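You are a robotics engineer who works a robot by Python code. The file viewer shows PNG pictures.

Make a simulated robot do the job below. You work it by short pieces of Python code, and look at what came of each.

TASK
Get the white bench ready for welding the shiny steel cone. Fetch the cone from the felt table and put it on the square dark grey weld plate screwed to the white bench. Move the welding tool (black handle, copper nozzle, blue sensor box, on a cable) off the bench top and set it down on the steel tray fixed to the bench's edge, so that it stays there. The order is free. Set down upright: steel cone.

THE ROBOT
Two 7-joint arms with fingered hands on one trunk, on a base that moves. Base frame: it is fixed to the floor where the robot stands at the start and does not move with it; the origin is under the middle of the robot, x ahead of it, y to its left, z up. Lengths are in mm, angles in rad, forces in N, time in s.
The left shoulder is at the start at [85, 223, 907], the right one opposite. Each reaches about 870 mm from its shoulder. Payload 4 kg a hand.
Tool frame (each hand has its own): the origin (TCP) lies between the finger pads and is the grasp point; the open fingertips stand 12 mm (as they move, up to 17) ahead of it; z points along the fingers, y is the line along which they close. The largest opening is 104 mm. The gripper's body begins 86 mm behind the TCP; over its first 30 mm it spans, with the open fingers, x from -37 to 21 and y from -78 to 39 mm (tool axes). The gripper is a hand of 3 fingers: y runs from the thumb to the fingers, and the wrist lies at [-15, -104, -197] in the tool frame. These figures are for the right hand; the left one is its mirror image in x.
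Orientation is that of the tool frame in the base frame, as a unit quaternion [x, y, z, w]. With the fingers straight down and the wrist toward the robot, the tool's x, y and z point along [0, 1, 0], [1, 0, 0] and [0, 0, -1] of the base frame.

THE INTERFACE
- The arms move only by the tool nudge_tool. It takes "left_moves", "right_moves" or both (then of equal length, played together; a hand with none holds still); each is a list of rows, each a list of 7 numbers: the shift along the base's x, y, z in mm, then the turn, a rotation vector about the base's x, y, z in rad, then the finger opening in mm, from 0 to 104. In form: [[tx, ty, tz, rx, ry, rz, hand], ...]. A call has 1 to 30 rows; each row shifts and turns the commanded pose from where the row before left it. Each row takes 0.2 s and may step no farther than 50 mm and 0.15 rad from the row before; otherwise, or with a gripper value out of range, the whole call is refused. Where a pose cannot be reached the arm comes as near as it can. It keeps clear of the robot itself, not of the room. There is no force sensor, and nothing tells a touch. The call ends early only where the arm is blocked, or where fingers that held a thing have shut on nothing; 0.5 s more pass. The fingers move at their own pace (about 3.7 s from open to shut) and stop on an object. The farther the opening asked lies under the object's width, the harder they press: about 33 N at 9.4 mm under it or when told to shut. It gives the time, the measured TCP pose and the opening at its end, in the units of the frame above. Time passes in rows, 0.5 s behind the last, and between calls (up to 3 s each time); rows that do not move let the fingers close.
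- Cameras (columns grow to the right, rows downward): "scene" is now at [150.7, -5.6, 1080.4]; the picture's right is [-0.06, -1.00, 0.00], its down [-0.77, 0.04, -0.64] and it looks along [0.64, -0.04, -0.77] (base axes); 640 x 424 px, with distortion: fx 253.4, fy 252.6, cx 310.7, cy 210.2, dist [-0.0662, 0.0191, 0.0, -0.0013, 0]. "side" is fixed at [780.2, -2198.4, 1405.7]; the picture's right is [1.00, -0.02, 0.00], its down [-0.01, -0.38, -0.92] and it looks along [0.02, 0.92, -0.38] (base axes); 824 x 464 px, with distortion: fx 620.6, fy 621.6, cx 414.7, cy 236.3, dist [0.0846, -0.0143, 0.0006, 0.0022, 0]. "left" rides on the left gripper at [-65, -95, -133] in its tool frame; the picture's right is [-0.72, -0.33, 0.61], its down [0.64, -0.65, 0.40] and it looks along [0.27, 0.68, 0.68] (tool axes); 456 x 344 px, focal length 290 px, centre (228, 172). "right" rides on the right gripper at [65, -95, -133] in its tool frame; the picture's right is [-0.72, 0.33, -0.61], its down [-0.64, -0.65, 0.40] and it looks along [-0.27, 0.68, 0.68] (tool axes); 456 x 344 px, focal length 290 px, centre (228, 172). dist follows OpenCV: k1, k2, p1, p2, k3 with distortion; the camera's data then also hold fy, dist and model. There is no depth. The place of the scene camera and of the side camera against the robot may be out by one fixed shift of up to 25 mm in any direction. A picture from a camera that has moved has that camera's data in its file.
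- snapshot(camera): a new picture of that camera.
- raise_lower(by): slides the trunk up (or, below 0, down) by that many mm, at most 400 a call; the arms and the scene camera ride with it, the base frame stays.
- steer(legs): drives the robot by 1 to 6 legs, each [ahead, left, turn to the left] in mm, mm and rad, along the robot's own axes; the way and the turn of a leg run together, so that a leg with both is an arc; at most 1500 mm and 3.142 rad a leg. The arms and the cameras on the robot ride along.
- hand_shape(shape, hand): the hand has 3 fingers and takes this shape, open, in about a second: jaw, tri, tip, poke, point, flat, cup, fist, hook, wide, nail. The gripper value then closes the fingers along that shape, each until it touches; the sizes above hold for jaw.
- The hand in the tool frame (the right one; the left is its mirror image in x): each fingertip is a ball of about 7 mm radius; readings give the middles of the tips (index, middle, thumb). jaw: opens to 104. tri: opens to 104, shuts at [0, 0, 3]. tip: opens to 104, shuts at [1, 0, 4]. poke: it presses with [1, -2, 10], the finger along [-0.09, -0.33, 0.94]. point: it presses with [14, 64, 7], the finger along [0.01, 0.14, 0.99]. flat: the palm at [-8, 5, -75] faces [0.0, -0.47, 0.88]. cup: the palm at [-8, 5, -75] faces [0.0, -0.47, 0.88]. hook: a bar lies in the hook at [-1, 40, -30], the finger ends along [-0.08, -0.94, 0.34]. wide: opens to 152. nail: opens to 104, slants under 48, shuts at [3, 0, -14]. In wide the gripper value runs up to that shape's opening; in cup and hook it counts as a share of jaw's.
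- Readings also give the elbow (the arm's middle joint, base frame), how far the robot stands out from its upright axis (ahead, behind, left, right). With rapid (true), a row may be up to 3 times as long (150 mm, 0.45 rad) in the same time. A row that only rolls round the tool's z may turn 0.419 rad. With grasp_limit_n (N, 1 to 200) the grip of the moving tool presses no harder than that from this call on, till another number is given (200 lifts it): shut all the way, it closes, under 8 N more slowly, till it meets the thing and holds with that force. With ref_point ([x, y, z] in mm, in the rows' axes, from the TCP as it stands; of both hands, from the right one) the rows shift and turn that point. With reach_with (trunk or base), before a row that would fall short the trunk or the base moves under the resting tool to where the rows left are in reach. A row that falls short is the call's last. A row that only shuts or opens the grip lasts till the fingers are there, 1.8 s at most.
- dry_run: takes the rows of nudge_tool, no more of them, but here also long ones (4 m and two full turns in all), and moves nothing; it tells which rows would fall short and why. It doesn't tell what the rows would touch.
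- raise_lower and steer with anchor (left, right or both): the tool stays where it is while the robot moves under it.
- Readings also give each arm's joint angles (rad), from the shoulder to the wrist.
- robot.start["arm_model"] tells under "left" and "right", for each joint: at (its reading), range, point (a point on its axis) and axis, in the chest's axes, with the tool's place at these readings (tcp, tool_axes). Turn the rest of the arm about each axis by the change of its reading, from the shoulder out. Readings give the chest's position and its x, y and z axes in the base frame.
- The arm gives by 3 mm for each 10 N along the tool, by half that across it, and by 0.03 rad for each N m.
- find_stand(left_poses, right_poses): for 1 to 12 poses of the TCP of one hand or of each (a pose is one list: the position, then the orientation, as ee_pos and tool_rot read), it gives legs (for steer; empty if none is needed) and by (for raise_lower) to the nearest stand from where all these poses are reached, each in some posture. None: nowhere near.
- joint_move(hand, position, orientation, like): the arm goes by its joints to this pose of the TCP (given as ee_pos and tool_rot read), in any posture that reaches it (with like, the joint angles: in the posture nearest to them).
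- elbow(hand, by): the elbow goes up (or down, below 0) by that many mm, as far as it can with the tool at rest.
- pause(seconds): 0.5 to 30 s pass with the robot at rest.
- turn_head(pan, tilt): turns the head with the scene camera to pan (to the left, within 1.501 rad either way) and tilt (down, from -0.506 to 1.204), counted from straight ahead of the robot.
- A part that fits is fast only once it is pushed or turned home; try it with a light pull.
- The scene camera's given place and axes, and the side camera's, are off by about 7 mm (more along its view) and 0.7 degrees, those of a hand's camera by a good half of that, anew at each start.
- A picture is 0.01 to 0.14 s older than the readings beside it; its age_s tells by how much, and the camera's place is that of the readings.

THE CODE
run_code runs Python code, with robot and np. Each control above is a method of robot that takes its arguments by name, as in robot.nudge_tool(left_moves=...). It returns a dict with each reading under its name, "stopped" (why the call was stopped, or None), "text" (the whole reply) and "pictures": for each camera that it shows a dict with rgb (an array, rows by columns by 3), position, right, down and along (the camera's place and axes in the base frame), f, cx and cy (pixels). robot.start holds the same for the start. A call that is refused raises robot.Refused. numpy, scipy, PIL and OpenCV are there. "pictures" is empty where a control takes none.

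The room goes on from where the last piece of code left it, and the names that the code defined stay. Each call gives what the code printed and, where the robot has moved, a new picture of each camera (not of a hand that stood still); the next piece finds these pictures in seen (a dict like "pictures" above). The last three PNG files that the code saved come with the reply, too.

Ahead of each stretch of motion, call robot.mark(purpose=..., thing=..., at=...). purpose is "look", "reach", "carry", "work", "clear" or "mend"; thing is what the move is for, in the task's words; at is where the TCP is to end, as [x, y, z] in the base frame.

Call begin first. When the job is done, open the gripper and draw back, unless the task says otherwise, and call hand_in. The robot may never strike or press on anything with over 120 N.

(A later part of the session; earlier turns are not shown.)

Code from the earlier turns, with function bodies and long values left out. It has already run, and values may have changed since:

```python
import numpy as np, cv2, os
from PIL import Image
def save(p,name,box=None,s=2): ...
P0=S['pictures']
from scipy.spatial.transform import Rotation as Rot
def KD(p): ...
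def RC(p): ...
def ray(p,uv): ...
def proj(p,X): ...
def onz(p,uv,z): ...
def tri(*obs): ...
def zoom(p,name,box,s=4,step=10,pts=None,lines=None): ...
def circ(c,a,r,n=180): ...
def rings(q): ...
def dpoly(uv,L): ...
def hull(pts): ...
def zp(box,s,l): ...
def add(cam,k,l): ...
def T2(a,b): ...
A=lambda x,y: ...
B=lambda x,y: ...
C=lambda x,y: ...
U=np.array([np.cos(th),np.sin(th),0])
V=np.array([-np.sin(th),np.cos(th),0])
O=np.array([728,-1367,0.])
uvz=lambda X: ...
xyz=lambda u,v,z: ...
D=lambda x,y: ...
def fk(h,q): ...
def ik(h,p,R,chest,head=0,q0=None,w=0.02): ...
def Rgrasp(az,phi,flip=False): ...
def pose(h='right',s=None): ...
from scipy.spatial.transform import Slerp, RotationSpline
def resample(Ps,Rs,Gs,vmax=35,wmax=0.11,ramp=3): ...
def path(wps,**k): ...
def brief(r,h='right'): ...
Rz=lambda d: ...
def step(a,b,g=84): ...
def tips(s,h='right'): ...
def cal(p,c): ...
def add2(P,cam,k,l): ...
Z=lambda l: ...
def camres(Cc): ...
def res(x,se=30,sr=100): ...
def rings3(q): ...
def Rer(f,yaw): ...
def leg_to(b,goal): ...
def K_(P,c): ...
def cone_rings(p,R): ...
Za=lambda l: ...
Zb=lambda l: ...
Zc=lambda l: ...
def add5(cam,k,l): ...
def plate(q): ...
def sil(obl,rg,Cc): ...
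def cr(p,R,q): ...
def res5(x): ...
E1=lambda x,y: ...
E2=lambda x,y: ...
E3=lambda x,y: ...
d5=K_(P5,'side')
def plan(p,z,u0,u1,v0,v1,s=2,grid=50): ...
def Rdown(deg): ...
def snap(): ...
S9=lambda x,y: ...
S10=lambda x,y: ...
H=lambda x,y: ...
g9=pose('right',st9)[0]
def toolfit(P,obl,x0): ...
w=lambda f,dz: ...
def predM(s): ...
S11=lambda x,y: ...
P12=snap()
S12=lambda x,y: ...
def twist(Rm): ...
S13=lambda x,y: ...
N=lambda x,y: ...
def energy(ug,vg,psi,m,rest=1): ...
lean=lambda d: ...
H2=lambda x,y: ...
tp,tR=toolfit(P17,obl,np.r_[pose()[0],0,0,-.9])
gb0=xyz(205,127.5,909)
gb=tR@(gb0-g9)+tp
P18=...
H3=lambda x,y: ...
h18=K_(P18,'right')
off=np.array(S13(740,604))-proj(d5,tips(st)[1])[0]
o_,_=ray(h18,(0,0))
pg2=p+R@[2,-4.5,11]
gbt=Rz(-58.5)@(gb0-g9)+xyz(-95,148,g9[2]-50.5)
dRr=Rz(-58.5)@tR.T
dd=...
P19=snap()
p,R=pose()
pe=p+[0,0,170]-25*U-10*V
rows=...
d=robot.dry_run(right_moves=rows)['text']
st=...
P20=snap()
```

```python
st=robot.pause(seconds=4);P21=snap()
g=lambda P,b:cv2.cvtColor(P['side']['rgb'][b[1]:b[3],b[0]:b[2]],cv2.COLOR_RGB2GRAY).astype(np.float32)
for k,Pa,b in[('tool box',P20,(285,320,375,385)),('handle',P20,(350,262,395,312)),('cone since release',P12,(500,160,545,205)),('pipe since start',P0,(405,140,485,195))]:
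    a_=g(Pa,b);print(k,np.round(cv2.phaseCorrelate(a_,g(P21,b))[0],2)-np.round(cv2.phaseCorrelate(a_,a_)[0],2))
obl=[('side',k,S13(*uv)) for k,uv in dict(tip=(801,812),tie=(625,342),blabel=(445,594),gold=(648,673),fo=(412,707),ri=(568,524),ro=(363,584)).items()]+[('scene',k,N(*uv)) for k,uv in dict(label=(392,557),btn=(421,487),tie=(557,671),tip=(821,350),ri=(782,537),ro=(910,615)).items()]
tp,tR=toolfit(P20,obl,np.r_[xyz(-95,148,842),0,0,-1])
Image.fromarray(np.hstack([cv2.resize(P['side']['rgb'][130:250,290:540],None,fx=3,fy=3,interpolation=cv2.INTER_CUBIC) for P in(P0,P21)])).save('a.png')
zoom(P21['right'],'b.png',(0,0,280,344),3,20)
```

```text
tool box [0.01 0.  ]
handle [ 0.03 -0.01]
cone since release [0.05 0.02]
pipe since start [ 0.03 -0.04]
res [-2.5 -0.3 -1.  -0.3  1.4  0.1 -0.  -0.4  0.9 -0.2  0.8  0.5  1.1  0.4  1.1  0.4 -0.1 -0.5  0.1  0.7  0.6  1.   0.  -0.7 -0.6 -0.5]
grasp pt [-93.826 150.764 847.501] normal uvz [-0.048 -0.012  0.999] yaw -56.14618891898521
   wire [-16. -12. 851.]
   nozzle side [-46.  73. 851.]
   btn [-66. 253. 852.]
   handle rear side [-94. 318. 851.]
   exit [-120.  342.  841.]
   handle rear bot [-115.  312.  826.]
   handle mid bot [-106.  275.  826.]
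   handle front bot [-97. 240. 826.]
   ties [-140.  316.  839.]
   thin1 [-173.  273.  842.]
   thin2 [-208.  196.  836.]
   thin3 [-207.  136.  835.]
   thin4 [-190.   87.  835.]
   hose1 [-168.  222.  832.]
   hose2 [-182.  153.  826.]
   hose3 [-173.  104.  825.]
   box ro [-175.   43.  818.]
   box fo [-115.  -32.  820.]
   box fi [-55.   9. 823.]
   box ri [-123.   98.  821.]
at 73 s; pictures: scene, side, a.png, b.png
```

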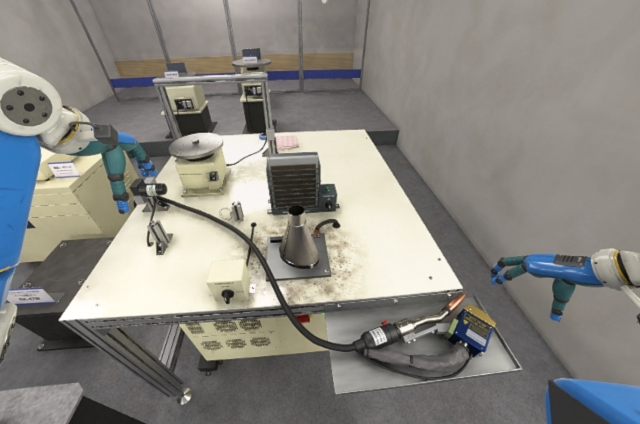

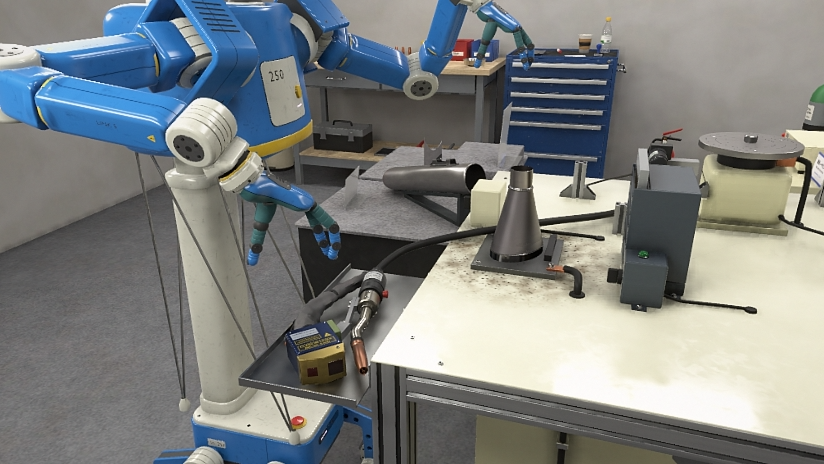

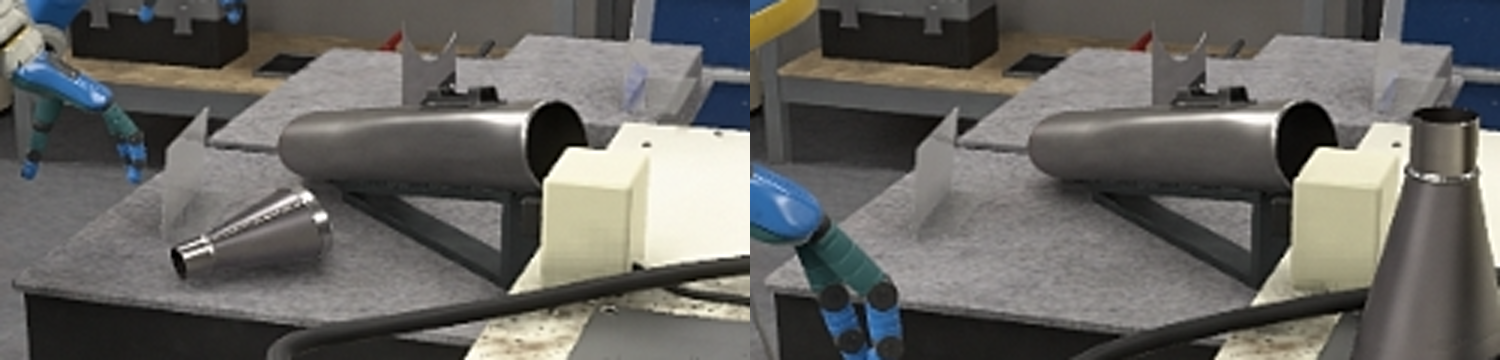

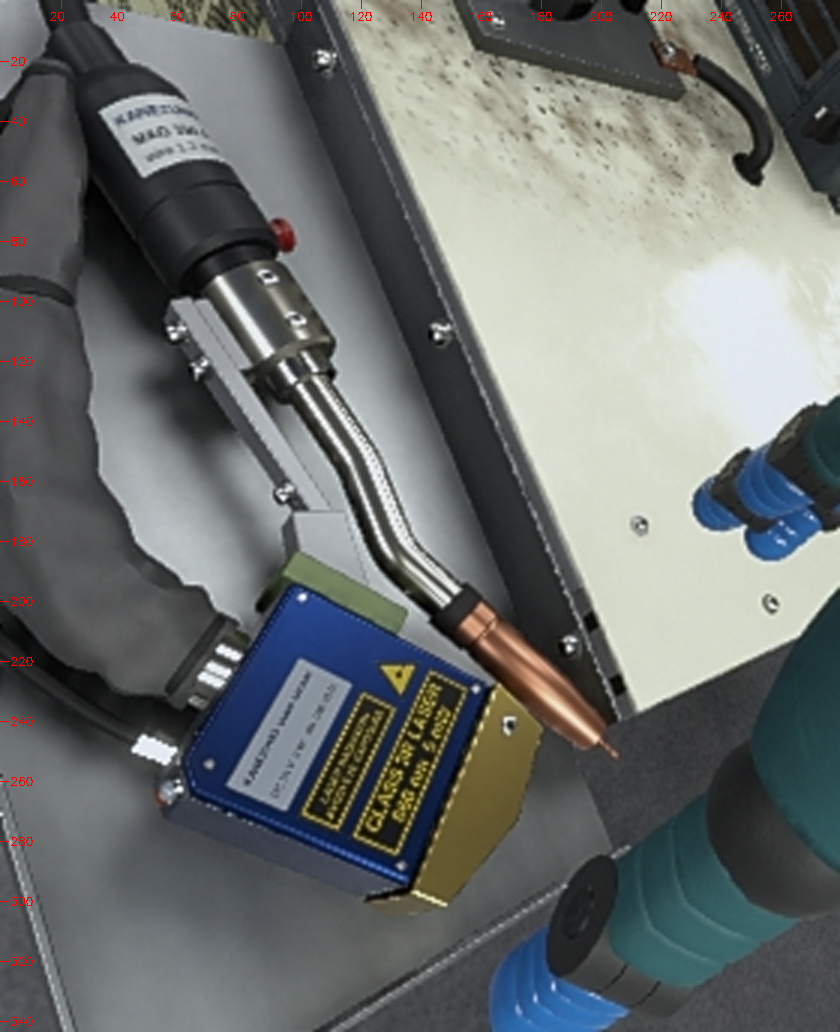

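Request:
hand_in()

```text
Handed in.
```

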